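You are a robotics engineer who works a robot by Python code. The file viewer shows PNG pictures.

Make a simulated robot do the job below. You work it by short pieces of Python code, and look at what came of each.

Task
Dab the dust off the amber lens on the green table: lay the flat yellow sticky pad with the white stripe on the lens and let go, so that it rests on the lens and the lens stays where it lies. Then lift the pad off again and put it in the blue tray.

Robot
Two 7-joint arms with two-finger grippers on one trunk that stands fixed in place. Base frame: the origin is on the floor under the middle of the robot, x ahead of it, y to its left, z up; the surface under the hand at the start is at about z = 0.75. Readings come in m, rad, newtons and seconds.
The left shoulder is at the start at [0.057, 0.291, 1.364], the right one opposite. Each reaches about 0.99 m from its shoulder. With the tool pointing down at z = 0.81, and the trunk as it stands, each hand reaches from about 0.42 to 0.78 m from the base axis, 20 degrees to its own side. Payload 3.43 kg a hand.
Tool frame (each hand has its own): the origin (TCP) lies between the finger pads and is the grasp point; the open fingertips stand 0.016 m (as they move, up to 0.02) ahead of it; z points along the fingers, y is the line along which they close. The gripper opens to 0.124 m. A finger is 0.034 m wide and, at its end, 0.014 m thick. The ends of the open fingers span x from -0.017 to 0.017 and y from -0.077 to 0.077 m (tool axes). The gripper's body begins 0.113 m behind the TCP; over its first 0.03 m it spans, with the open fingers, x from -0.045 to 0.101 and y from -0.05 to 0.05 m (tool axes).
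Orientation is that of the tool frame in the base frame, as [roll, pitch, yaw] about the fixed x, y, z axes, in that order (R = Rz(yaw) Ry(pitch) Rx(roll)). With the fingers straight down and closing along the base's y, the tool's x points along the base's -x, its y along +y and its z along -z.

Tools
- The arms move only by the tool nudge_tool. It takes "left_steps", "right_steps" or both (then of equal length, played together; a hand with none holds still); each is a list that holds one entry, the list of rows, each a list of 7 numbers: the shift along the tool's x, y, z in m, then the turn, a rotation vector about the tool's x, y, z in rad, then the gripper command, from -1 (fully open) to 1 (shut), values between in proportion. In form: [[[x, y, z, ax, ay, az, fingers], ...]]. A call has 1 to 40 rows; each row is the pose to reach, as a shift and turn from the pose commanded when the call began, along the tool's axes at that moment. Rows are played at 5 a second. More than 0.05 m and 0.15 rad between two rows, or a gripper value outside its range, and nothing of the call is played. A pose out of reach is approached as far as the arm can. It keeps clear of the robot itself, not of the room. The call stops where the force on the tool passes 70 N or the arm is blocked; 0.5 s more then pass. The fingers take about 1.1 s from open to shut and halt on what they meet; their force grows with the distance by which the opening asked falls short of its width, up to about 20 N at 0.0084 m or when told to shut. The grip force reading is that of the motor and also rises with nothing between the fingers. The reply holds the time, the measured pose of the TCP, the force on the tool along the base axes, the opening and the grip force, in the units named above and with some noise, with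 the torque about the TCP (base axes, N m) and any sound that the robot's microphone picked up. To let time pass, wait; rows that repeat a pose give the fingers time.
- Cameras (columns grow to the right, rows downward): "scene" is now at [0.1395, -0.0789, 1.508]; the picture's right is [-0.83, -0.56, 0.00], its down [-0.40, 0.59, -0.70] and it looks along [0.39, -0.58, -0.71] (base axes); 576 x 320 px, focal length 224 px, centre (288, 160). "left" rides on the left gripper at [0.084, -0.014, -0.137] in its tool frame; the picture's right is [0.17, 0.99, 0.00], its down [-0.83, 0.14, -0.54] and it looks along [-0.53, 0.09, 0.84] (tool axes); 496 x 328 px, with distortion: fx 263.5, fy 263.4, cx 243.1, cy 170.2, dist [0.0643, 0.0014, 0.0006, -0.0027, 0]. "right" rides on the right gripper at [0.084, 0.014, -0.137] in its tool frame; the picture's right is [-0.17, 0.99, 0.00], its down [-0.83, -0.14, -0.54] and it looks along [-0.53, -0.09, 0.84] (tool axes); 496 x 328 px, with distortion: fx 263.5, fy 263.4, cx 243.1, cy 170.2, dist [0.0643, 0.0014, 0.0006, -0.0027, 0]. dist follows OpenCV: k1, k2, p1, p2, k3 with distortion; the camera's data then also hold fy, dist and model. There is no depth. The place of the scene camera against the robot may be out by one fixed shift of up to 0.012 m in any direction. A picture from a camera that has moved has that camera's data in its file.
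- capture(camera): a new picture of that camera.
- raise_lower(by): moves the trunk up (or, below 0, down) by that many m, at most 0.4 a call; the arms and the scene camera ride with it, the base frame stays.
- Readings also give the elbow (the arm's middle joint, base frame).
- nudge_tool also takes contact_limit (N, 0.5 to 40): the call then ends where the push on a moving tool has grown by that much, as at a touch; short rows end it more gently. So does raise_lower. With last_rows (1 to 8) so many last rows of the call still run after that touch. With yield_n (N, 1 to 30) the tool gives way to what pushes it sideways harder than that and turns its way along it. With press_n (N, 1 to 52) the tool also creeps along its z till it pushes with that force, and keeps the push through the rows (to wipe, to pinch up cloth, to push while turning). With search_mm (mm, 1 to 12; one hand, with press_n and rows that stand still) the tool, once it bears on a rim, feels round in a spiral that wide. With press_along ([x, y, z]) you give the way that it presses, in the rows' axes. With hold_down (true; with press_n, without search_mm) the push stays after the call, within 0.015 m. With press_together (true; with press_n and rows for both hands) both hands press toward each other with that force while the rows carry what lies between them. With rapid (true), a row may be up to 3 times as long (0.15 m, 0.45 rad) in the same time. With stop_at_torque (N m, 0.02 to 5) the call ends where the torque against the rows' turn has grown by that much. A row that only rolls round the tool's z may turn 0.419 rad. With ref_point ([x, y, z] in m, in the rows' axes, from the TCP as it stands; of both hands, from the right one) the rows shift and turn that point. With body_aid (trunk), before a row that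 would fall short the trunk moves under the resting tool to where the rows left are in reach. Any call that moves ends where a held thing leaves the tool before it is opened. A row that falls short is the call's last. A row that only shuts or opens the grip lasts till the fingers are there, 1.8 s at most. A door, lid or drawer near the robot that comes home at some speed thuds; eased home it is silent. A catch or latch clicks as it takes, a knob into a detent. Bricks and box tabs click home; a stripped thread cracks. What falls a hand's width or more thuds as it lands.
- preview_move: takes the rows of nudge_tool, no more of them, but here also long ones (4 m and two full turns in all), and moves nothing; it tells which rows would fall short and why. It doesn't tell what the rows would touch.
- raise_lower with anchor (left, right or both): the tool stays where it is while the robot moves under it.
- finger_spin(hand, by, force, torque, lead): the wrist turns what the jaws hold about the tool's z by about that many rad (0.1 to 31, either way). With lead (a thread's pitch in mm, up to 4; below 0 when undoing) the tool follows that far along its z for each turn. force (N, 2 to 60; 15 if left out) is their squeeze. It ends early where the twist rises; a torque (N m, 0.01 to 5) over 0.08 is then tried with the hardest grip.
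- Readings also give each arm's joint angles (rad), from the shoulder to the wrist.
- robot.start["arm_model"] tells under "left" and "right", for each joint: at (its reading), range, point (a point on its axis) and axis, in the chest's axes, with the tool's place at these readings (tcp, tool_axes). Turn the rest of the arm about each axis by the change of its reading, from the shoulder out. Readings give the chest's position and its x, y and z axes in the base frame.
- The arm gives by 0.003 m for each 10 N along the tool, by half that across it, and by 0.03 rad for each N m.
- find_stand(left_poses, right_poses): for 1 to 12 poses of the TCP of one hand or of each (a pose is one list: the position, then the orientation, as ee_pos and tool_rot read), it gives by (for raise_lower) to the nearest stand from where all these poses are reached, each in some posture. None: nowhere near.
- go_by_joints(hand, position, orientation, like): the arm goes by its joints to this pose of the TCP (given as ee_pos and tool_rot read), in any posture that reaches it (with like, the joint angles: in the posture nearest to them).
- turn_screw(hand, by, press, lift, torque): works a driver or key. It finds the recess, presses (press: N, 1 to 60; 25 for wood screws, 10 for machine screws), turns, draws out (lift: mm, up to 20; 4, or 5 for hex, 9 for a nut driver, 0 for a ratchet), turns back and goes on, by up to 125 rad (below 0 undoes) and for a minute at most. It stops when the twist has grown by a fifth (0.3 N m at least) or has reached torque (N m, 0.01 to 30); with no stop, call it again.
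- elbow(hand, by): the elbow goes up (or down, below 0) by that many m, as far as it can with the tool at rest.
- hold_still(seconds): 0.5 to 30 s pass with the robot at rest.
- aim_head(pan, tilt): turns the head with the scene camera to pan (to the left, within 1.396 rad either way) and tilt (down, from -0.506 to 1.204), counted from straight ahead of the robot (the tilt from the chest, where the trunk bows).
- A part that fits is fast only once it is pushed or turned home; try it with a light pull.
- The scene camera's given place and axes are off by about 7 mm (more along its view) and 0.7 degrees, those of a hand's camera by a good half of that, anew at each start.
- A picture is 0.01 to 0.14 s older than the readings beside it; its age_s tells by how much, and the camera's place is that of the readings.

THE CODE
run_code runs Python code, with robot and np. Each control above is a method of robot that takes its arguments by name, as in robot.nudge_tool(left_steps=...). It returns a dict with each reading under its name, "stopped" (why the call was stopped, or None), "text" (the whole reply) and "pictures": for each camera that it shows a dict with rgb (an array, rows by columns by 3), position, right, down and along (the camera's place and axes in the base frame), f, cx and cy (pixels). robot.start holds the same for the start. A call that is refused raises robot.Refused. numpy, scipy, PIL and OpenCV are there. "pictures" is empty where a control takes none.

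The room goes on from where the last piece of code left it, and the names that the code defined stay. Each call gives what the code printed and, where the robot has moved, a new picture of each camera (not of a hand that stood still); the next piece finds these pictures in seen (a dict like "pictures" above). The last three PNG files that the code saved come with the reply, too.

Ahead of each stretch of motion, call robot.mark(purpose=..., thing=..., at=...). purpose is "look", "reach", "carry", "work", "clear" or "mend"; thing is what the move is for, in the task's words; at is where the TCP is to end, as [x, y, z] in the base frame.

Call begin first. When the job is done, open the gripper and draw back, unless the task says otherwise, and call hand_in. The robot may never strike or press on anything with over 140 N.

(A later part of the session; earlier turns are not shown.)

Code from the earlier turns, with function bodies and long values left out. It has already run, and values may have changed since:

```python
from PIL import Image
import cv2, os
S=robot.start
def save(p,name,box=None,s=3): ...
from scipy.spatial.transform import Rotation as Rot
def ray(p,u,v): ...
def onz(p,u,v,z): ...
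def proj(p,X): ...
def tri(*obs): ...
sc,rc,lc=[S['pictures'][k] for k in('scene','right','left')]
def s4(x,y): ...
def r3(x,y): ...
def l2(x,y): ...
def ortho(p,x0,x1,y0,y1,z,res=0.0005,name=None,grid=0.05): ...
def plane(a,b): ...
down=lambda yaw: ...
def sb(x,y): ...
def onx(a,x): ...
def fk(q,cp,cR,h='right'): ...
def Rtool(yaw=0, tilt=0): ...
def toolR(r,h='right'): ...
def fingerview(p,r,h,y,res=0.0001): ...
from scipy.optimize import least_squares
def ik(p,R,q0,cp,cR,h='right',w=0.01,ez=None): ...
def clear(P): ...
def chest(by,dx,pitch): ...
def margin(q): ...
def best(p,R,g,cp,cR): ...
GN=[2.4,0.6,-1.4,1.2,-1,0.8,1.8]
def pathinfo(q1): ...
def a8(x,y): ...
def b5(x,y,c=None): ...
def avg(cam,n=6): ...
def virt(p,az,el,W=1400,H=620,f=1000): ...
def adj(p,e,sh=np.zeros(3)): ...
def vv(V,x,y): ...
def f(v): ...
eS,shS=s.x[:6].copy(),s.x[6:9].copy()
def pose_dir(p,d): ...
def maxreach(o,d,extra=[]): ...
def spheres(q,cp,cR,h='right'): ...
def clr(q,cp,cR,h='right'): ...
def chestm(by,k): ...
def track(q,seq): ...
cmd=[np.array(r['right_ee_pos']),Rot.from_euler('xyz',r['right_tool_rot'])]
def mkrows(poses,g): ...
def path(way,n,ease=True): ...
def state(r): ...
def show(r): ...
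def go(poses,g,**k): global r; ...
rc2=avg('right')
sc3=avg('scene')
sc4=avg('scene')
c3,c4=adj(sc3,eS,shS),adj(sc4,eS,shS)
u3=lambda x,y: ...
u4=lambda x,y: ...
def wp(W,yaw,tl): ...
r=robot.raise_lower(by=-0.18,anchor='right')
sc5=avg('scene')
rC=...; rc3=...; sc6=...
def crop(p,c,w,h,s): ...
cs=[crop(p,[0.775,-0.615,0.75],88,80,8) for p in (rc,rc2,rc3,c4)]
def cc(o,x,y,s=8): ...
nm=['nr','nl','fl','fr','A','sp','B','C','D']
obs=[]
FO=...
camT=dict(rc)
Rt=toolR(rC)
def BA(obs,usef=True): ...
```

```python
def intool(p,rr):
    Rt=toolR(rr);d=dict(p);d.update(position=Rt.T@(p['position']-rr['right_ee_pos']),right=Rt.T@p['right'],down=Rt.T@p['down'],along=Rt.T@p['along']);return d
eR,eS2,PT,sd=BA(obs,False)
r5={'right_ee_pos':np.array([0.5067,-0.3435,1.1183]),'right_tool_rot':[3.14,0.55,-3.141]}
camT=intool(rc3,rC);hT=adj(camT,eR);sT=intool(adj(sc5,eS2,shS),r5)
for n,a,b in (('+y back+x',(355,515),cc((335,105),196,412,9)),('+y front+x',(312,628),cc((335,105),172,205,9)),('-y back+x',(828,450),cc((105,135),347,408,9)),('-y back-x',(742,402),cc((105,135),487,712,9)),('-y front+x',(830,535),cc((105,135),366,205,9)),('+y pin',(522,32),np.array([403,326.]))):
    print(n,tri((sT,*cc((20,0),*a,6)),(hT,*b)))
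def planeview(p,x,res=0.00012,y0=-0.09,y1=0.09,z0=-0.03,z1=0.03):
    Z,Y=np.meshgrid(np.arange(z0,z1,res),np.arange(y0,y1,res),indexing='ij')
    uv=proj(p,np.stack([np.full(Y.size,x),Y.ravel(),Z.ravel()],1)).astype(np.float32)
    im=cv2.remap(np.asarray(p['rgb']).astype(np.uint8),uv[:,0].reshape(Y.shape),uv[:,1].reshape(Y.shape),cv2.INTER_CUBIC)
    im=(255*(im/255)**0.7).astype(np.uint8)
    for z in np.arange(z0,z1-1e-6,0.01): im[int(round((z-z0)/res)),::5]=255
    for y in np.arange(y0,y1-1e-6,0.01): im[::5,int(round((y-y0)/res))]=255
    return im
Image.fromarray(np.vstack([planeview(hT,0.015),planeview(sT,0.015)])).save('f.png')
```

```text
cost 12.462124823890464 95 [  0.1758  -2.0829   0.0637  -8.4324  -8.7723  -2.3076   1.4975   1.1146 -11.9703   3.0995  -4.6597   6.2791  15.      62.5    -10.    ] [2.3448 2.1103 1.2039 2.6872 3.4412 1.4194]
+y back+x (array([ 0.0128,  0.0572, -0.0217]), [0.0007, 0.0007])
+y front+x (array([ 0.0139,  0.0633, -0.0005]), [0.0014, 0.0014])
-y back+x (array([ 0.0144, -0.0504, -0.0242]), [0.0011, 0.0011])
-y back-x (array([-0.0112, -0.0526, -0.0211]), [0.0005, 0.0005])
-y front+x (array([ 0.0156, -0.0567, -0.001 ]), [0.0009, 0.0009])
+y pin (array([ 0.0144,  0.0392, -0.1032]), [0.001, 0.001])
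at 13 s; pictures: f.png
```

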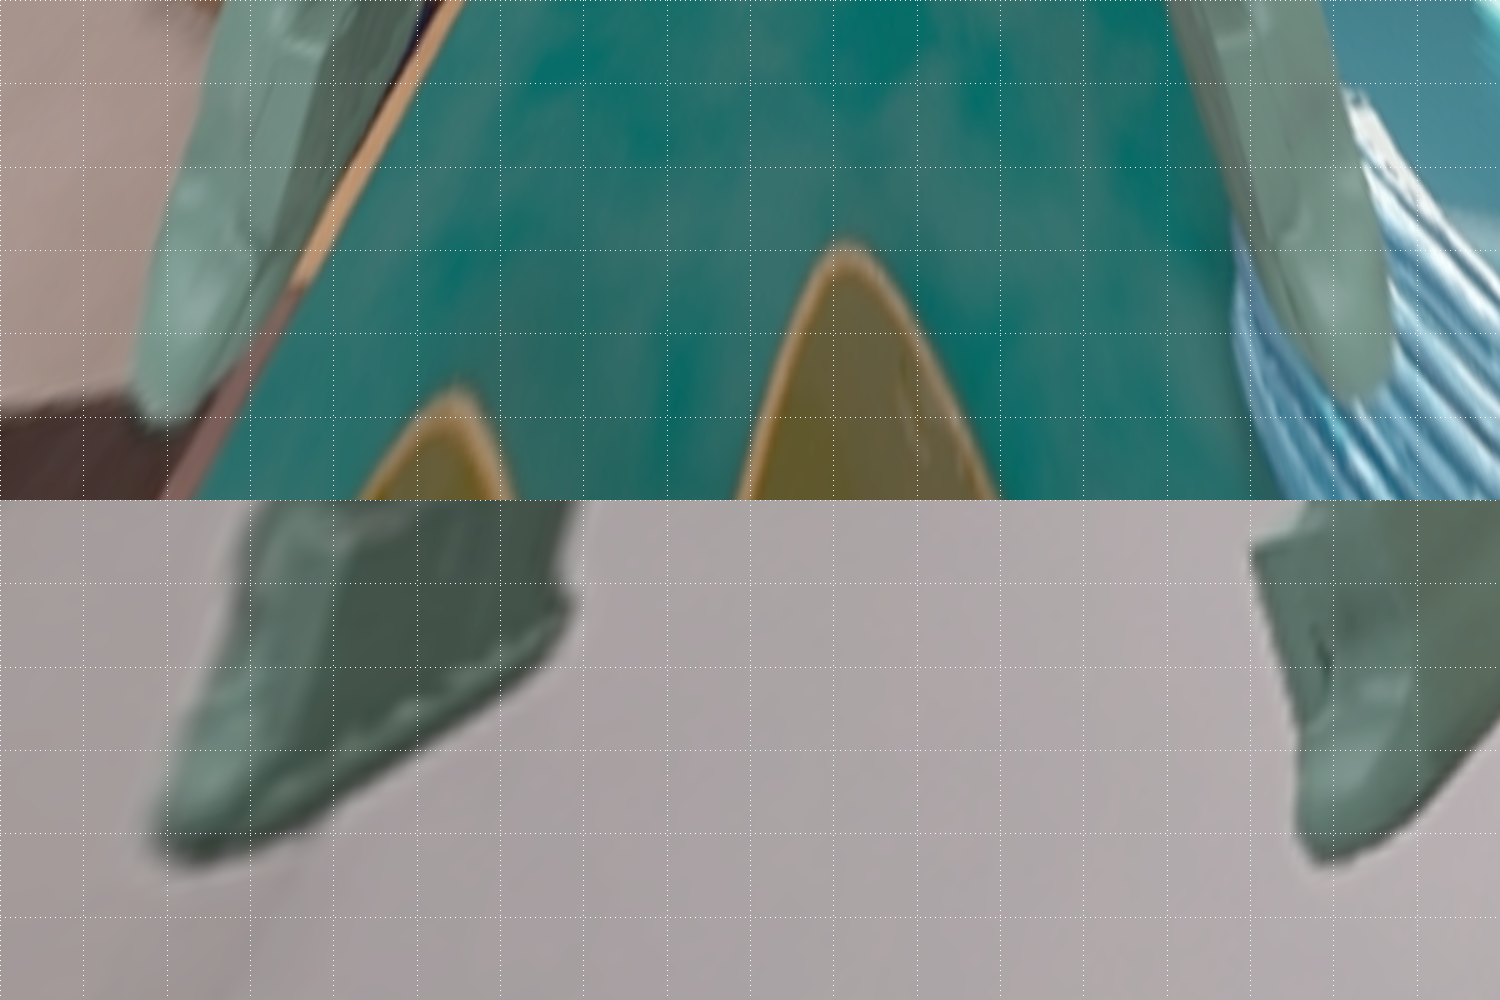

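```python
from scipy import ndimage as ndi
from scipy.spatial import cKDTree
def outline(p,c,half,s=8,thr=None):
    u,v=proj(p,c)[0];x0,y0=int(u-half[0]),int(v-half[1])
    a=np.asarray(p['rgb'],np.float32)[y0:y0+2*half[1],x0:x0+2*half[0]]
    b=cv2.resize(a,None,fx=s,fy=s,interpolation=cv2.INTER_CUBIC)
    m=((b[...,0]>(thr or 50))&(b[...,0]-b[...,2]>-5)).astype(np.uint8)
    m=ndi.binary_fill_holes(cv2.morphologyEx(m,cv2.MORPH_CLOSE,np.ones((7,7)))).astype(np.uint8)
    cs,_=cv2.findContours(m,cv2.RETR_EXTERNAL,cv2.CHAIN_APPROX_NONE)
    ctr=np.array([half[0]*s,half[1]*s]);cs=[k for k in cs if cv2.contourArea(k)>2000]
    k=min(cs,key=lambda k:np.linalg.norm(k[:,0].mean(0)-ctr))[:,0].astype(float)
    vis=b.clip(0,255).astype(np.uint8).copy();cv2.polylines(vis,[k.astype(np.int32)],True,(255,0,0),1)
    return (k+.5)/s-.5+[x0,y0],vis
LC=[0.55,-0.63,0.755]
OL=[outline(rc3,LC,(85,48)),outline(sc3,LC,(24,24)),outline(sc4,LC,(25,24)),outline(sc5,LC,(28,18))]
H=max(v.shape[0] for o,v in OL[1:]);Image.fromarray(np.hstack([np.pad(v,((0,H-v.shape[0]),(0,0),(0,0))) for o,v in OL[1:]])).save('a.png');Image.fromarray(OL[0][1]).save('b.png')
def rays(p,uv):
    K=np.array([[p['f'],0,p['cx']],[0,p.get('fy',p['f']),p['cy']],[0,0,1]])
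    xy=cv2.undistortPoints(np.array(uv,float)[:,None],K,np.array(p.get('dist',np.zeros(5)),float))[:,0]
    return xy[:,:1]*p['right']+xy[:,1:]*p['down']+p['along']
def luv(X,m):
    c,s=np.cos(m[1]),np.sin(m[1]);dx,dy=X[:,0]-0.54,X[:,1]-m[0];return c*dx+s*dy,-s*dx+c*dy
def lz(X,m):
    u,v=luv(X,m);return m[2]+m[3]*u-m[4]*v*v/2-m[5]*u*u/2-m[4]**3*v**4/8
def lift(p,uv,m):
    D=rays(p,uv);z=np.full(len(D),0.755)
    for i in range(25):
        X=p['position']+D*((z-p['position'][2])/D[:,2])[:,None];z=0.5*z+0.5*lz(X,m)
    return X
def fitlens(eR,eS2,extra=[]):
    h=adj(rc3,eR);cams=[adj(p,eS2,shS) for p in (sc3,sc4,sc5)];trees=[cKDTree(o) for o,v in OL[1:]]
    def f(m):
        Xa=lift(h,OL[0][0],m);X=Xa[::25];r=[]
        for c,t in zip(cams,trees): r.append(t.query(proj(c,X)+m[6:8])[0]/0.7)
        for c,o in extra: r.append(cKDTree(proj(adj(c,eR),Xa)).query(o)[0]/0.5)
        u,v=luv(Xa,m);r.append(cKDTree(np.c_[u,v]).query(np.c_[u,-v][::25])[0]/0.0005);r.append(m[6:8]/0.15)
        return np.concatenate(r)
    s=least_squares(f,[-0.63,-0.2,0.77,0,9,0,0,0],x_scale=[.001,.01,.001,.01,.3,.5,.3,.3],diff_step=None,loss='soft_l1',jac=lambda m:np.stack([(f(m+d)-f(m-d))/(2*d.sum()) for d in np.diag([1e-4,1e-3,1e-4,1e-3,.03,.05,.03,.03])],1))
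    m=s.x;X=lift(h,OL[0][0],m);u,v=luv(X,m);print('cost',s.cost,len(s.fun),'m',m)
    k=np.abs(v)<0.0008;print('bridge',X[k][u[k].argmin()],X[k][u[k].argmax()],'u',u.min(),u.max(),'v',v.min(),v.max(),'zmin',X[:,2].min())
    return m,X
mL,XL=fitlens(eR,eS2)
for tl in (0,0.05,0.1,0.15,0.2):
    ps=path([(np.array([0.70,-0.612,0.84]),Rtool(0,max(tl,0.2))),(np.array([0.752,-0.612,0.765]),Rtool(0,tl))],12)
    print(tl,robot.preview_move(right_steps=mkrows(ps,-1))['text'])
    o=track(state(r)[0],[(p,R.as_matrix(),*state(r)[1:]) for p,R in ps]);print('   ',o[-1])
```

```text
cost 88.45129015130628 482 m [-0.6365 -0.2231  0.7702  0.0092  7.5256  0.2263 -0.8412 -0.1073]
bridge [ 0.5172 -0.6318  0.7699] [ 0.5422 -0.6362  0.7702] u -0.029732949235019283 0.05318502378526883 v -0.07665078685002928 0.07690358909421144 zmin 0.7460764611081213
0 right hand would fall short: row 11, 12 (row 11: joint 2 at its end (1 is at the shoulder); short by 0.012 m and 0.035 rad; another posture of the arm reaches the last pose; with body_aid the robot looks for a place from which the rows are in reach)
    (array([-0.4246,  2.5656,  0.5012,  0.7121, -1.1857,  0.8369,  1.7094]), np.float64(0.013637202634343893), (np.float64(0.13074233570906374), 0), array([ 0.4577, -0.488 ,  1.0973]))
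0.05 right hand would fall short: row 12 (row 12: joint 2 at its end (1 is at the shoulder); short by 0.005 m and 0.017 rad; another posture of the arm reaches the last pose; with body_aid the robot looks for a place from which the rows are in reach)
    (array([-0.393 ,  2.5656,  0.4282,  0.7628, -1.071 ,  0.8689,  1.8042]), np.float64(0.0025351123925548), (np.float64(0.12219847668034696), 0), array([ 0.4537, -0.4898,  1.1058]))
0.1 every row is in reach
    (array([-0.2849,  2.5463,  0.2748,  0.9517, -0.8047,  0.8535,  2.0374]), np.float64(1.6291461241874253e-06), (np.float64(0.0939177846603196), 0), array([ 0.4353, -0.4999,  1.1341]))
0.15 every row is in reach
    (array([-0.2435,  2.4965,  0.3088,  1.0325, -0.7892,  0.7613,  2.0549]), np.float64(8.89813355224986e-07), (np.float64(0.0871387040709843), 0), array([ 0.4206, -0.515 ,  1.1409]))
0.2 every row is in reach
    (array([-0.206 ,  2.4489,  0.3322,  1.1069, -0.7685,  0.6773,  2.0719]), np.float64(4.6409712429738123e-07), (np.float64(0.08266394018888819), 0), array([ 0.4062, -0.5291,  1.1453]))
at 13 s; pictures: scene, a.png, b.png
```

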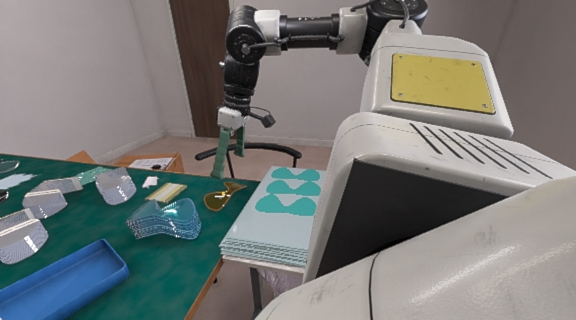

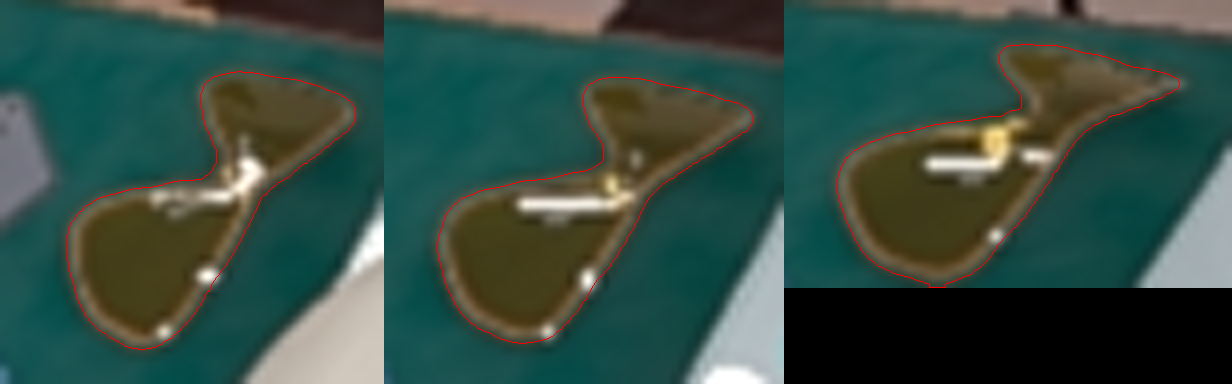

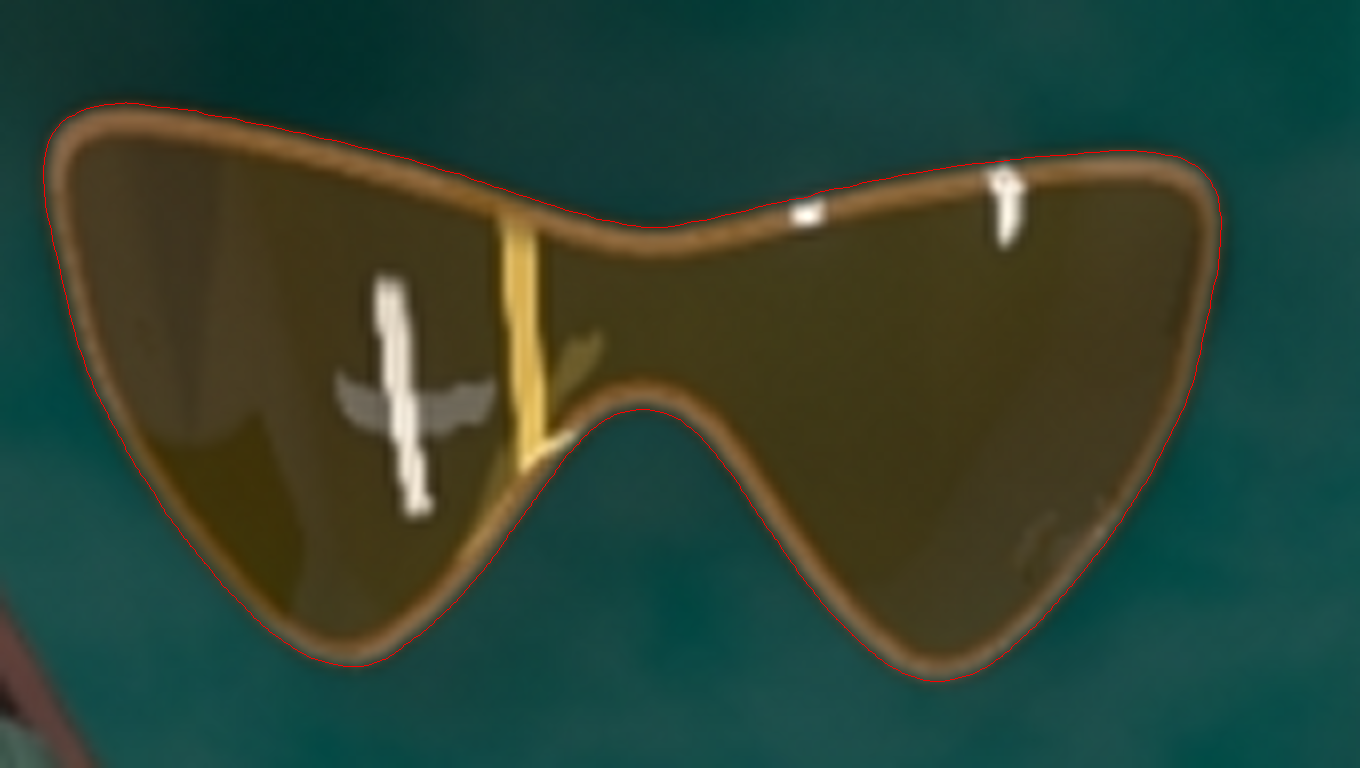

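```python
qn,cpn,cRn=state(r)
for tl,yaw,ty in ((0.15,-0.38,-0.27),(0.15,-0.3,-0.285),(0.25,-0.3,-0.28),(0.25,-0.22,-0.285),(0.35,-0.22,-0.28)):
    tx=0.70+(ty+0.263)*0.42
    way=[(np.array([0.535,-0.635,0.80]),Rtool(-0.22,tl)),(np.array([0.56,-0.60,0.89]),Rtool(-0.22,tl)),(np.array([0.67,-0.36,0.89]),Rtool(yaw,tl)),(np.array([tx,ty,0.82]),Rtool(yaw,tl)),(np.array([tx,ty,0.77]),Rtool(yaw,tl))]
    ps=path(way,30,False);print(tl,yaw,ty,robot.preview_move(right_steps=mkrows(ps,-1))['text'])
    o=track(qn,[(p,R.as_matrix(),cpn,cRn) for p,R in ps]);print('   ',o[-1],max(x[1] for x in o),min(x[2] for x in o))
for p,yaw,tl in (([0.745,-0.612,0.81],0,0.15),([0.535,-0.635,0.79],-0.22,0.15),([0.535,-0.635,0.84],-0.22,0.15),([0.70,-0.265,0.82],-0.35,0.15)):
    for by in (-0.36,-0.27):
        s_,q,e,P=best(p,Rtool(yaw,tl).as_matrix(),GN,*chestm(by,1.07 if by<-0.3 else 1.16));print(p,by,q,round(e,4),P[3])
```

```text
0.15 -0.38 -0.27 right hand would fall short: row 26, 27, 28, 29, 30 (row 26: joint 2, 5 at its end (1 is at the shoulder); short by 0.024 m and 0.0 rad; another posture of the arm reaches the last pose; with body_aid the robot looks for a place from which the rows are in reach)
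    (array([-0.4997,  2.5656,  1.3487,  1.6309, -1.4661,  0.1142,  2.9907]), np.float64(0.008302858244692403), (np.float64(0.055753095463957264), 7), array([ 0.466 , -0.4747,  1.096 ])) 0.013980005925849123 (np.float64(-0.04260204136547371), 0)
0.15 -0.3 -0.285 every row is in reach
    (array([-0.4532,  2.5555,  1.2755,  1.6454, -1.4262,  0.1507,  2.909 ]), np.float64(2.0385700517830903e-07), (np.float64(0.06391265298899516), 7), array([ 0.4597, -0.4786,  1.1081])) 0.001937254463136769 (np.float64(-0.04341907166720675), 0)
0.25 -0.3 -0.28 every row is in reach
    (array([-0.426 ,  2.5502,  1.2429,  1.7461, -1.3784,  0.0547,  3.002 ]), np.float64(2.5879918706900726e-05), (np.float64(0.0510778609626365), 7), array([ 0.4559, -0.4807,  1.1153])) 4.27821807727033e-05 (np.float64(-0.0439735031470017), 0)
0.25 -0.22 -0.285 every row is in reach
    (array([-0.3157,  2.5569,  1.0695,  1.7858, -1.2298,  0.1167,  2.9514]), np.float64(1.56362062336261e-07), (np.float64(0.059824244736313134), 7), array([ 0.4433, -0.4803,  1.1448])) 1.4064694846909412e-05 (np.float64(-0.0431421734869855), 0)
0.35 -0.22 -0.28 every row is in reach
    (array([-0.3888,  2.5216,  1.1915,  1.8593, -1.307 , -0.0471,  3.002 ]), np.float64(2.3260499446123545e-05), (np.float64(0.04915761043613841), 7), array([ 0.4465, -0.4907,  1.123 ])) 8.265801515698807e-05 (np.float64(-0.04509541104220664), 0)
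[0.745, -0.612, 0.81] -0.36 [ 2.8277  0.7208 -2.4245  0.8747 -1.2543  0.5909  1.7054] 0.0 [ 0.4187 -0.529   1.1296]
[0.745, -0.612, 0.81] -0.27 [ 2.5348  0.7038 -2.3213  0.7664 -1.1501  0.5378  1.7111] 0.0 [ 0.423  -0.5221  1.1597]
[0.535, -0.635, 0.79] -0.36 [ 2.9671  1.4013 -2.111   1.6865 -1.4661  0.0517  2.0558] 0.0485 [ 0.2254 -0.6656  1.0462]
[0.535, -0.635, 0.79] -0.27 [ 2.7955  1.3824 -2.1738  1.6809 -1.363   0.0183  2.0699] 0.0 [ 0.214  -0.664   1.1293]
[0.535, -0.635, 0.84] -0.36 [ 2.9671  1.3947 -2.0483  1.6599 -1.4661  0.0664  2.0395] 0.0844 [ 0.2271 -0.6648  1.0496]
[0.535, -0.635, 0.84] -0.27 [ 2.9671  1.3598 -2.2334  1.6769 -1.4661  0.0709  2.0722] 0.0005 [ 0.2131 -0.6619  1.1484]
[0.7, -0.265, 0.82] -0.36 [ 2.8146  0.497  -1.9644  1.5896 -1.3912  0.2785  2.97  ] 0.0 [ 0.4582 -0.4484  1.1598]
[0.7, -0.265, 0.82] -0.27 [ 2.4579  0.5085 -1.782   1.4852 -1.4403  0.0448  2.8916] 0.0 [ 0.4659 -0.4509  1.16  ]
at 13 s; pictures: scene
```

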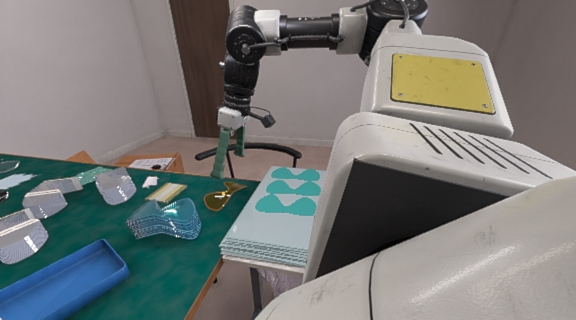

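```python
G=lambda w:1-2*w/0.124
def check(ps,g=-1,lim=0.03):
    qn,cpn,cRn=state(r);o=track(qn,[(p,R.as_matrix(),cpn,cRn) for p,R in ps])
    c=np.array([x[2][0] for x in o]);pv=robot.preview_move(right_steps=mkrows(ps,g))['text']
    print('clear',c.round(3),'err',round(max(x[1] for x in o),4),'end',o[-1][0],o[-1][3],pv);return c.min()>lim and pv.startswith('every row')
ps=path([(np.array([0.62,-0.613,0.838]),Rtool(0,0.24)),(np.array([0.748,-0.612,0.805]),Rtool(0,0.14))],12)
if check(ps):
    robot.mark(purpose="reach",thing="yellow sticky pad",at=[0.752,-0.612,0.765])
    go(ps,np.linspace(-1,G(0.112),12));rD=r;rc4=avg('right');sc7=avg('scene');save(rc4,'r.png',None,3)
```

```text
clear [0.083 0.089 0.098 0.081 0.063 0.046 0.037 0.037 0.042 0.051 0.06  0.067] err 0.0 end [-0.1808  2.5285  0.2651  1.0155 -0.832   0.8352  2.0285] [ 0.4162 -0.5059  1.1615] every row is in reach
t 16.4 stopped None
  right_ee_pos [0.7479, -0.6102, 0.8059]
  right_tool_rot [3.139, 0.143, 3.139]
  right_contact_force [0.4, 0.0, -0.6]
  right_torque [0.0, -0.02, -0.02]
  right_grip_width 0.1123
  right_finger_force 0.0
  right_joint angles [-0.188, 2.52, 0.295, 1.005, -0.867, 0.824, 2.007]
  right_elbow [0.4166, -0.5042, 1.1572]
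  chest position [0.1268, -0.0002, 1.0093]
  pitch 0.75 clear (np.float64(0.06900773243171861), 0)
["right joints allow a turn about the tool's z of: [1.396, -5.061]"]
at 16 s; pictures: scene, right, r.png
```

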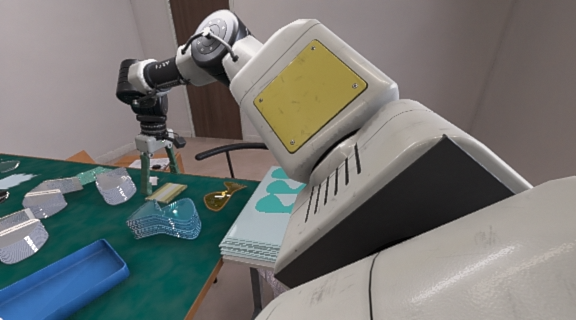

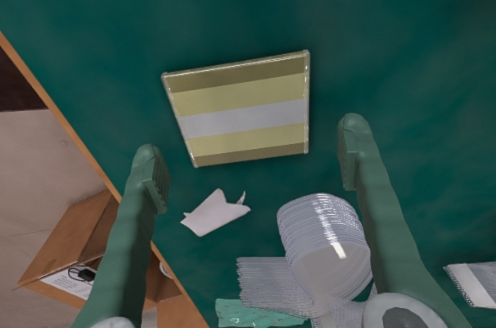

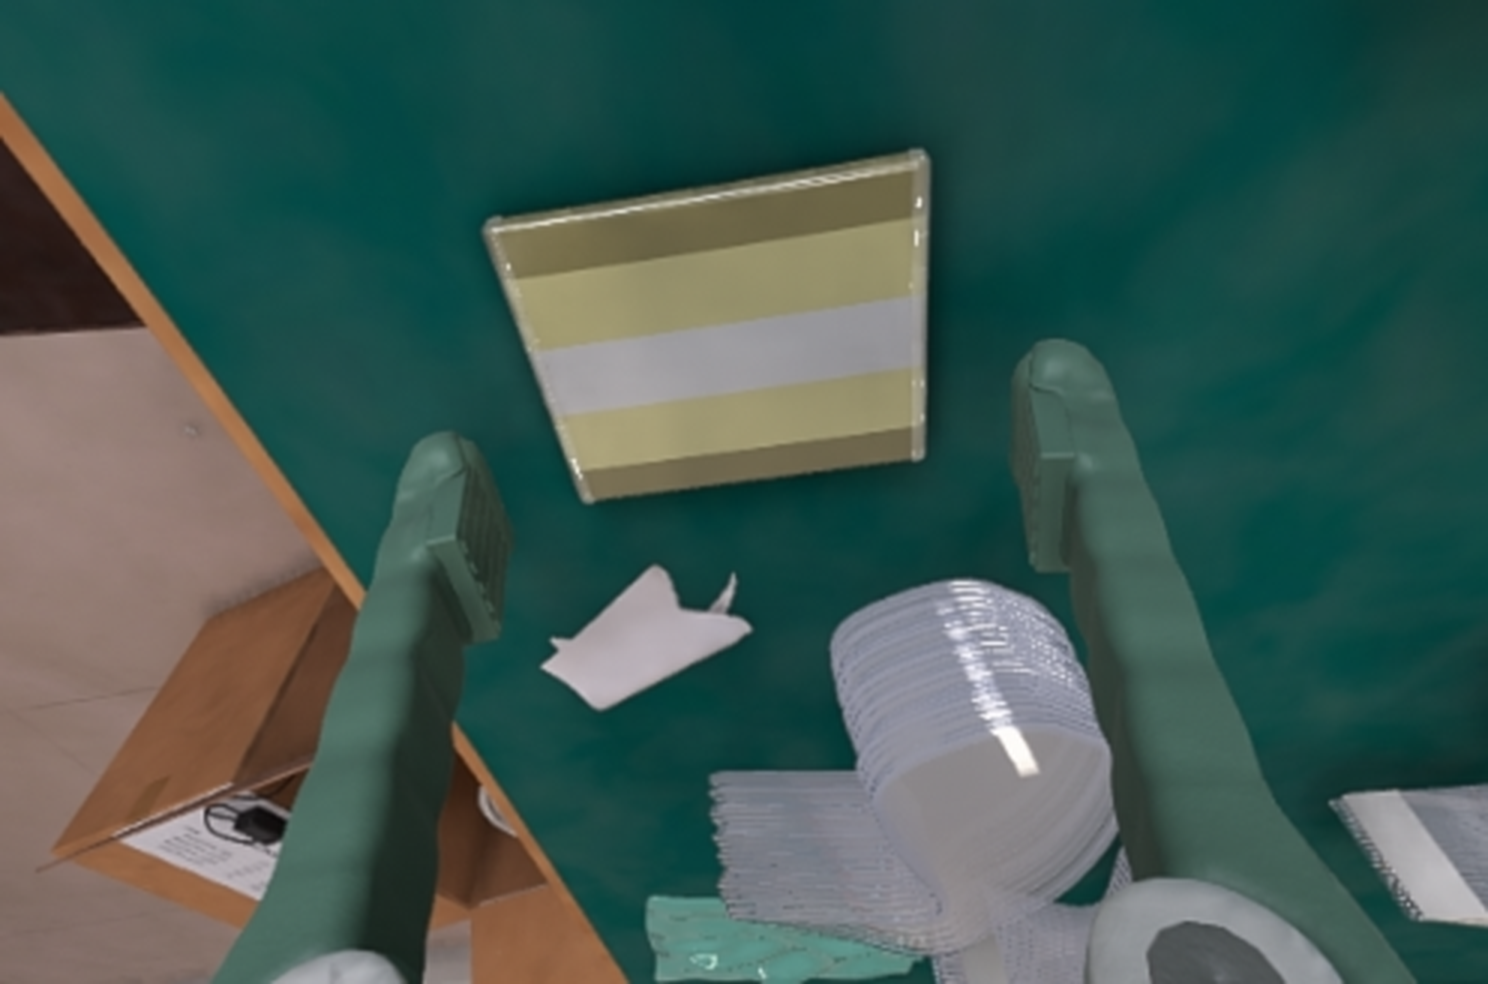

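```python
obs4=obs+[(n,'r',rc4,cc((0,0),*xy,3)) for n,xy in zip(nm,[(485,232),(929,161),(924,459),(587,503),(657,564),(735,572),(753,629),(599,711),(540,667)])]
def BA(obs,zfix=None):
    ns=sorted({o[0] for o in obs});X0=np.array([tri(*[(o[2],*o[3]) for o in obs if o[0]==n])[0] for n in ns])
    FS={(1,1):(355,515),(1,-1):(828,450),(-1,-1):(742,402)}
    def f(v):
        eR=v[:6];eS_=v[6:12];fx,fy,fz=v[12:15];X=v[15:].reshape(-1,3);r=[eR[:3]/[0.0025,0.0025,0.005],eR[3:]/0.005,(eS_-eS)/[.004,.004,.004,.004,.004,.004]]
        for n,c,p,uv in obs: r.append((proj(adj(p,eR) if c=='r' else adj(p,eS_,shS),X[ns.index(n)])[0]-uv)/(0.9 if p is rc else 0.5))
        for (a,b),uv in FO: r.append((proj(adj(camT,eR),[a*fx,b*fy,fz])[0]-uv)/0.8)
        for (a,b),xy in FS.items(): r.append((proj(intool(adj(sc5,eS_,shS),r5),[a*fx,b*fy,fz])[0]-cc((20,0),*xy,6))/1.5)
        if zfix: r.append([(X[ns.index(n),2]-zfix)/0.0007 for n in ('nr','nl','fl','fr')])
        return np.concatenate(r)
    s=least_squares(f,np.concatenate([np.zeros(6),eS,[0.013,0.055,-0.02],X0.ravel()]))
    sd=np.sqrt(np.diag(np.linalg.inv(s.jac.T@s.jac)))
    print('cost',s.cost,len(s.fun),s.x[:15]*1000,sd[:6]*1000)
    return s.x[:6],s.x[6:12],dict(zip(ns,s.x[15:].reshape(-1,3))),sd[15:18]
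eR,eS2,PT,sd=BA(obs4);print(PT,sd)
PC=np.mean([PT[k] for k in nm[:4]],0);print(PC)
save(rc4,'r.png',(155,40,320,175),8)
```

```text
cost 19.539592413226657 124 [ -1.6319   0.0811  -1.2797  -5.3391  -8.7256  -4.5043   2.3381   0.7787 -10.9626   4.288   -3.5509   7.0233  12.2999  55.2222 -22.0888] [0.2509 1.2679 1.2598 1.2127 0.8398 1.1455]
{'A': array([ 0.8199, -0.6495,  0.7478]), 'B': array([ 0.8533, -0.6232,  0.7514]), 'C': array([ 0.8858, -0.6862,  0.7537]), 'D': array([ 0.8646, -0.7034,  0.7463]), 'fl': array([ 0.7881, -0.5653,  0.7537]), 'fr': array([ 0.7878, -0.6625,  0.752 ]), 'nl': array([ 0.7084, -0.5638,  0.7536]), 'nr': array([ 0.7072, -0.6612,  0.7523]), 'sp': array([ 0.8306, -0.6257,  0.7458])} [0.002  0.0007 0.0025]
[ 0.7479 -0.6132  0.7529]
at 16 s; pictures: r.png
```

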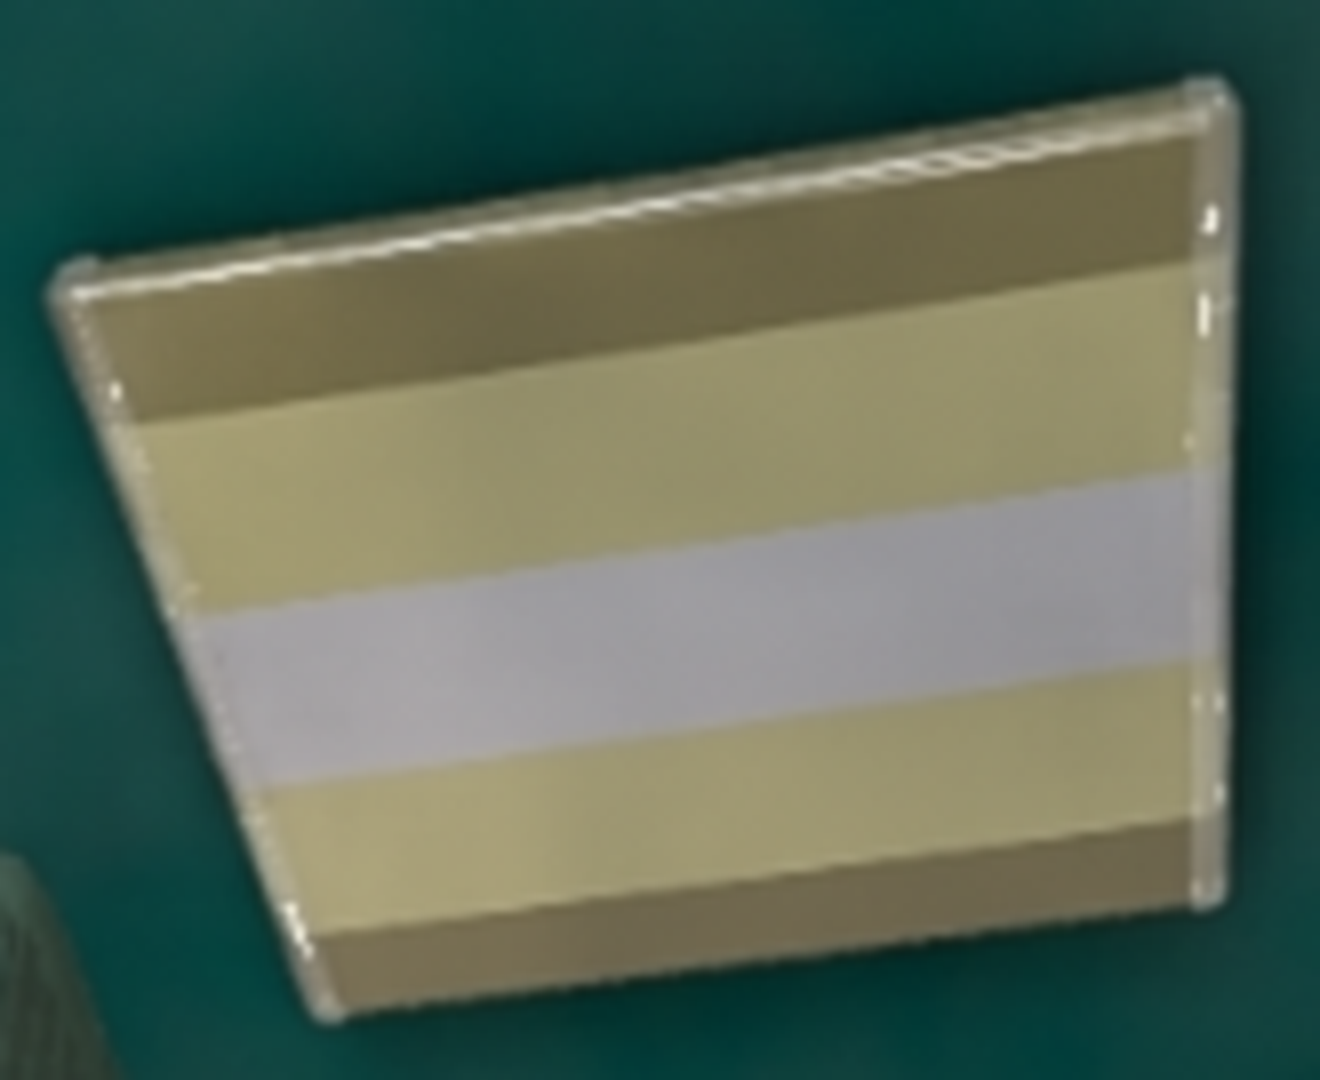

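```python
Rg=Rtool(-0.01,0.115)
ps=path([(np.array([0.753,-0.6148,0.776]),Rg)],6,False)+[(np.array([0.753,-0.6148,z]),Rg) for z in np.arange(0.7748,0.758,-0.0012)]
if check(ps):
    go(ps,G(0.112),contact_limit=2.5);rE=r;rc5=avg('right');save(rc5,'r.png',(100,50,400,270),4.5);print(cmd[0])
```

```text
clear [0.073 0.076 0.079 0.083 0.087 0.09  0.091 0.092 0.092 0.093 0.093 0.094 0.094 0.095 0.096 0.096 0.097 0.097 0.098 0.099 0.099] err 0.0 end [-0.2969  2.5231  0.3137  0.9543 -0.8222  0.814   2.0277] [ 0.4332 -0.5062  1.1288] every row is in reach
t 19.8 stopped stopped in row 15 (right hand): the force on the tool changed by as much as was asked; the commanded pose now lies on the row's line, as far along as the tool got
  right_ee_pos [0.7536, -0.6127, 0.7679]
  right_tool_rot [-3.14, 0.115, 3.134]
  right_contact_force [0.3, 1.1, -0.1]
  right_torque [0.03, 0.02, -0.01]
  right_grip_width 0.1123
  right_finger_force 0.1
  right_joint angles [-0.281, 2.532, 0.307, 0.951, -0.838, 0.827, 2.019]
  right_elbow [0.4329, -0.504, 1.1311]
  chest position [0.1266, -0.0003, 1.0093]
  pitch 0.75 clear (np.float64(0.09372933012326397), 0)
["right joints allow a turn about the tool's z of: [1.396, -5.061]", "stopped in row 15 (right hand): the force on the tool changed by as much as was asked; the commanded pose now lies on the row's line, as far along as the tool got"]
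[ 0.7536 -0.6127  0.7679]
at 20 s; pictures: scene, right, r.png
```

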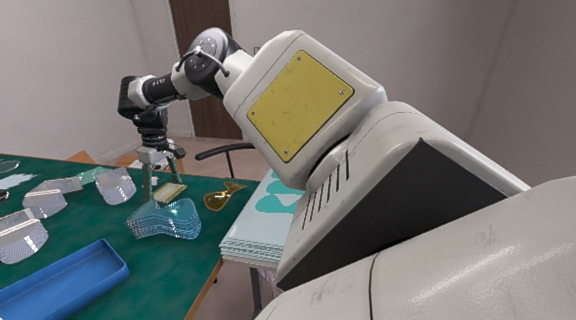

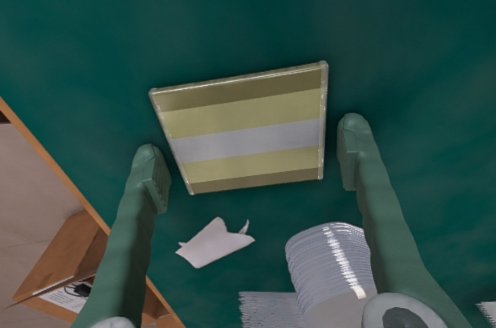

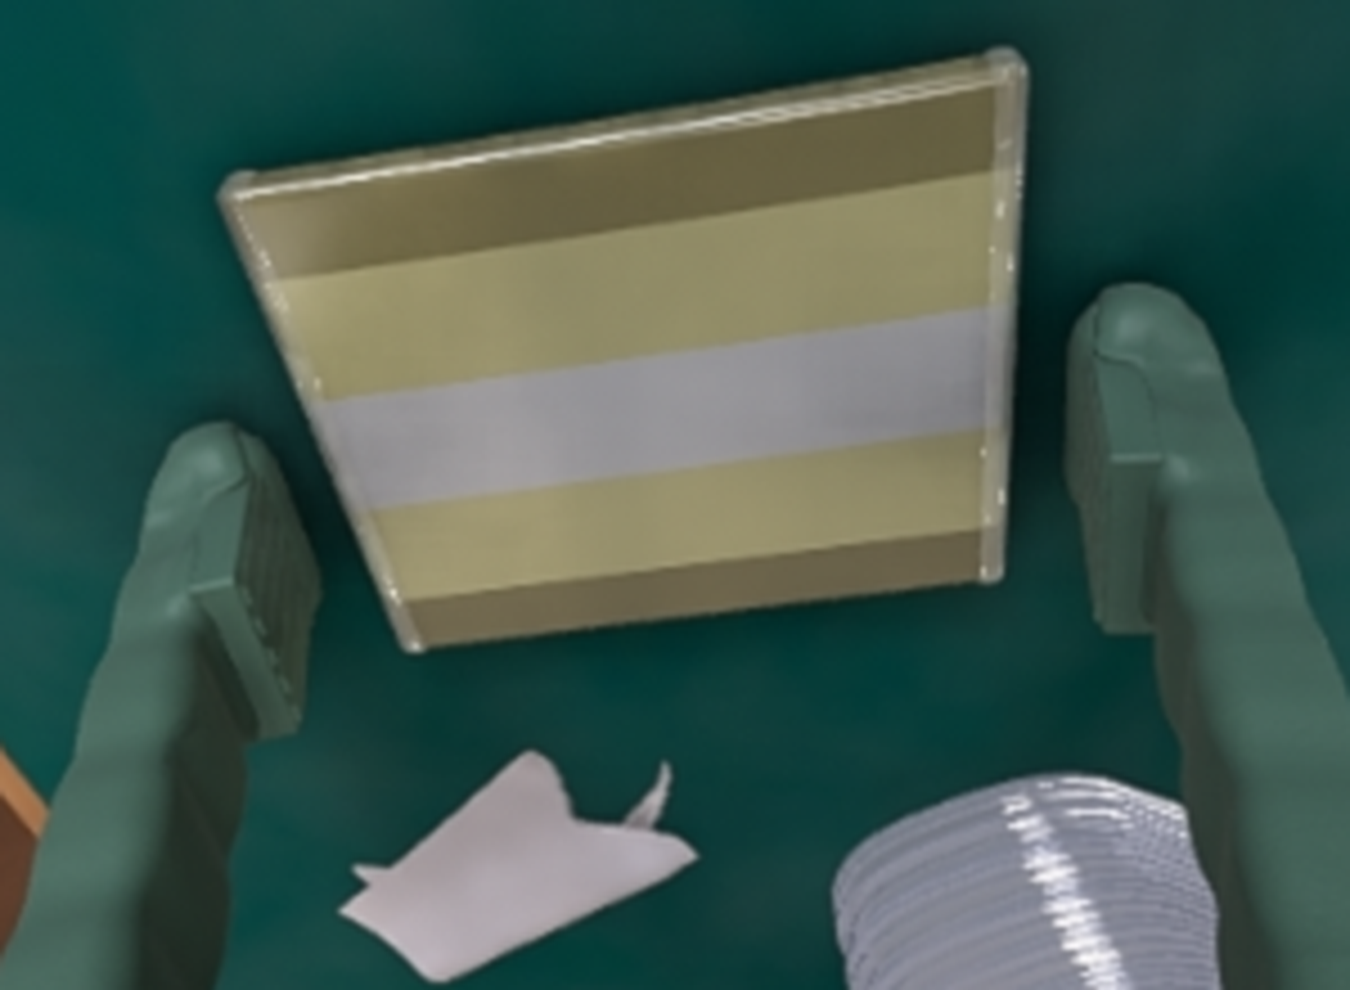

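```python
cmd[:]=[np.array([0.753,-0.6148,0.7675]),Rg]
here=lambda n:[(cmd[0].copy(),cmd[1])]*n
go(here(5),[G(w) for w in (0.105,0.098,0.093,0.089,0.089)]);rF=r;rc6=avg('right');save(rc6,'r.png',(100,50,400,270),4.5)
```

```text
t 21.6 stopped None
  right_ee_pos [0.754, -0.6127, 0.77]
  right_tool_rot [3.141, 0.115, 3.132]
  right_contact_force [0.0, 0.7, 3.0]
  right_torque [0.01, 0.02, 0.04]
  right_grip_width 0.0967
  right_finger_force 15.1
  right_joint angles [-0.279, 2.532, 0.307, 0.949, -0.838, 0.831, 2.019]
  right_elbow [0.4329, -0.504, 1.1311]
  chest position [0.1266, -0.0002, 1.0093]
  pitch 0.75 clear (np.float64(0.09305314931489868), 0)
["right joints allow a turn about the tool's z of: [1.396, -5.061]"]
at 22 s; pictures: scene, right, r.png
```

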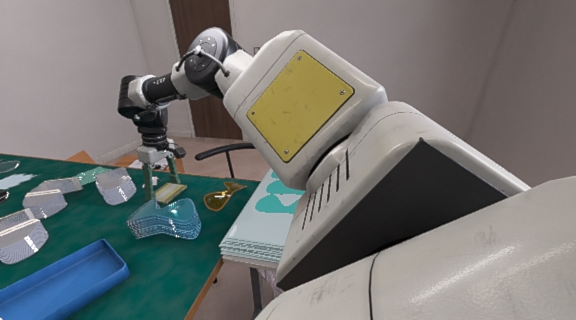

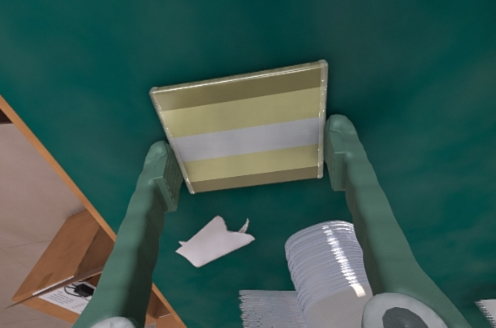

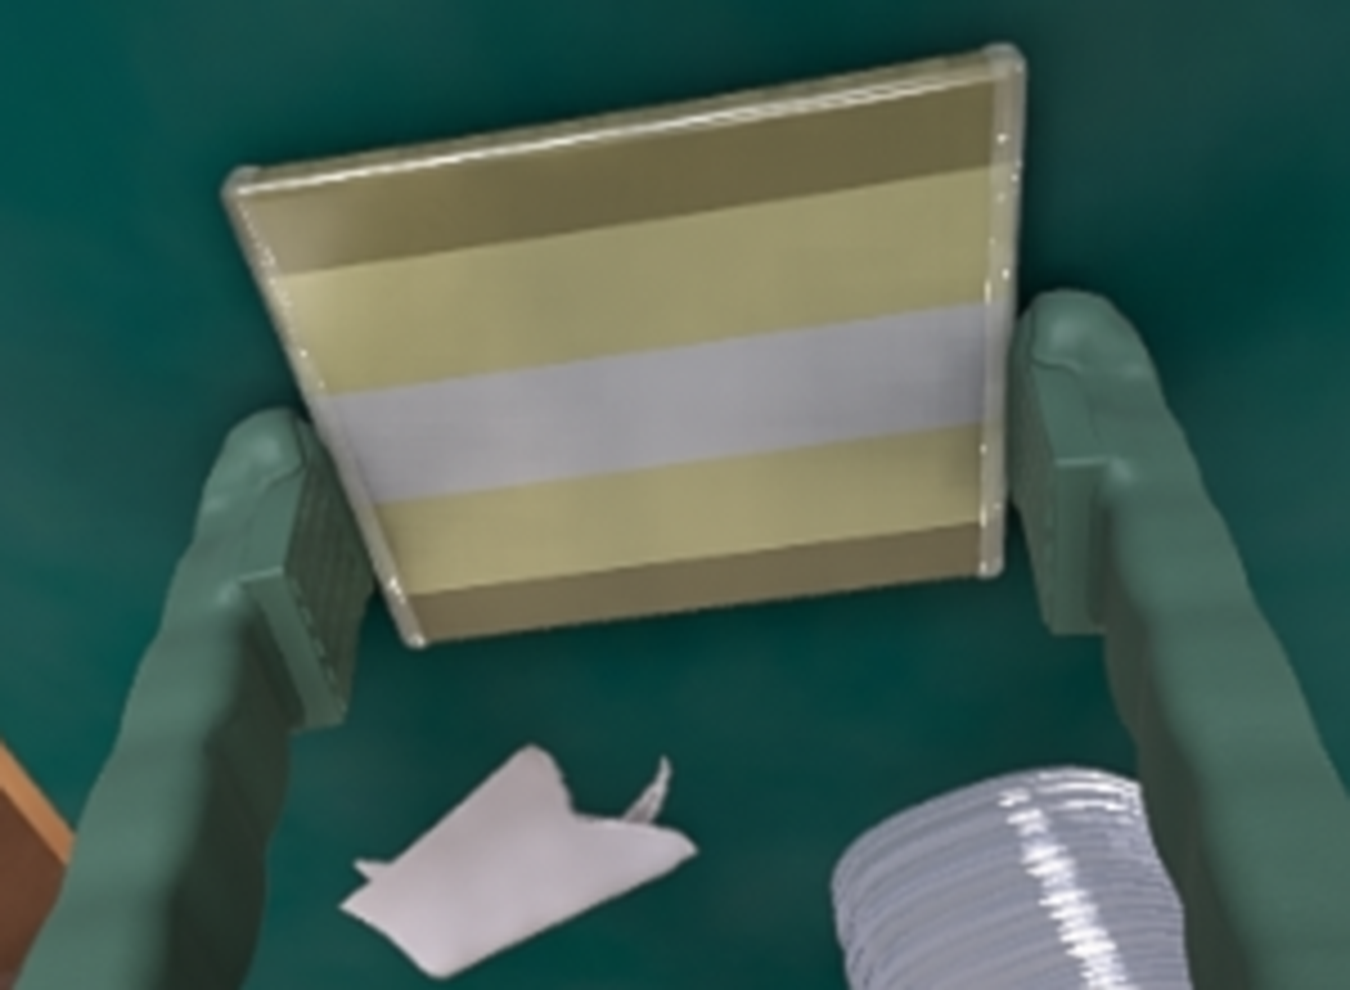

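```python
obs5=obs4+[(n,'r',rc5,cc((100,50),*xy,4.5)) for n,xy in zip(nm,[(220,198),(1027,72),(1003,580),(412,654),(533,749),(666,761),(701,856),(437,984),(338,910)])]
eR,eS2,PT,sd=BA(obs5,0.754);PC=np.mean([PT[k] for k in nm[:4]],0);print(PC,[PT[k] for k in nm[:4]])
mL,XL=fitlens(eR,eS2)
def lensXY(u,v,m): c,s=np.cos(m[1]),np.sin(m[1]);return np.array([0.54+c*u-s*v,m[0]+s*u+c*v])
u,v=luv(XL,mL);k=np.abs(v)<0.0008;ub=(u[k].min(),u[k].max());print(ub,'ends at u',u[np.abs(v)>np.abs(v).max()-0.001].min(),u[np.abs(v)>np.abs(v).max()-0.001].max())
off=np.array([0.7538,-0.6127,0.7695])-PC   # TCP relative to pad top centre
aim=lensXY(ub[1]-0.008,0,mL);yawL=float(mL[1]);print('aim',aim,off)
TL=np.r_[aim,mL[2]+0.004]+Rot.from_euler('z',yawL+0.01).apply(off)+[0,-0.002,0];RL=Rtool(yawL,0.115);print(TL)
c0=cmd[0].copy()
ps=path([(c0+[-0.001,0,0.015],Rg),(c0+[-0.03,-0.003,0.043],Rtool(-0.03,0.14)),(np.array([0.62,-0.63,0.822]),Rtool(-0.14,0.14)),(TL+[0,0,0.018],RL)],20)
if check(ps,G(0.089)):
    robot.mark(purpose="carry",thing="yellow sticky pad",at=[float(x) for x in TL])
    go(ps,G(0.089));rG=r;rc7=avg('right');sc8=avg('scene');save(rc7,'r.png',(90,10,400,240),4.5);save(sc8,'s.png',(180,140,280,225),10)
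```

```text
cost 48.96408057339737 146 [ -1.6386   0.2223  -0.7038  -8.2011  -8.5228  -3.7839   2.4301   0.0999 -10.5227   4.4698  -4.7217   7.6349  12.2014  54.7355 -22.9587] [0.2383 0.977  0.8829 0.7708 0.706  1.1314]
[ 0.749  -0.6131  0.754 ] [array([ 0.7082, -0.661 ,  0.7537]), array([ 0.7102, -0.5639,  0.7541]), array([ 0.7895, -0.5653,  0.7543]), array([ 0.7883, -0.662 ,  0.7539])]
cost 74.70107858819202 482 m [-0.6384 -0.2213  0.7705  0.05    7.1955  1.2361 -0.5533 -0.2316]
bridge [ 0.5194 -0.6343  0.7692] [ 0.5439 -0.6385  0.7707] u -0.02742187488869645 0.054434092960554216 v -0.076894442600358 0.07701984277125881 zmin 0.7472610646947888
(np.float64(-0.020997185315107643), np.float64(0.003800232943087052)) ends at u -0.012045819814320183 0.01574185717116206
aim [ 0.5359 -0.6375] [0.0048 0.0004 0.0155]
[ 0.5406 -0.6402  0.79  ]
clear [0.092 0.088 0.082 0.072 0.062 0.053 0.045 0.04  0.037 0.037 0.038 0.042 0.047 0.054 0.062 0.07  0.078 0.084 0.089 0.093] err 0.0 end [ 0.4913  2.1144  0.0687  1.7211 -1.1513  0.4218  2.1584] [ 0.2236 -0.6193  1.1817] every row is in reach
t 26.0 stopped None
  right_ee_pos [0.5415, -0.6402, 0.8077]
  right_tool_rot [-3.139, 0.112, 2.923]
  right_contact_force [0.0, 0.4, -0.5]
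  right_torque [0.0, -0.02, 0.0]
  right_grip_width 0.0967
  right_finger_force 15.0
  right_joint angles [0.482, 2.1, 0.099, 1.719, -1.182, 0.407, 2.152]
  right_elbow [0.2253, -0.6233, 1.1742]
  chest position [0.1266, -0.0004, 1.0093]
  pitch 0.75 clear (np.float64(0.09730528119098421), 0)
["right joints allow a turn about the tool's z of: [0.873, -5.411]"]
at 26 s; pictures: scene, right, r.png, s.png
```

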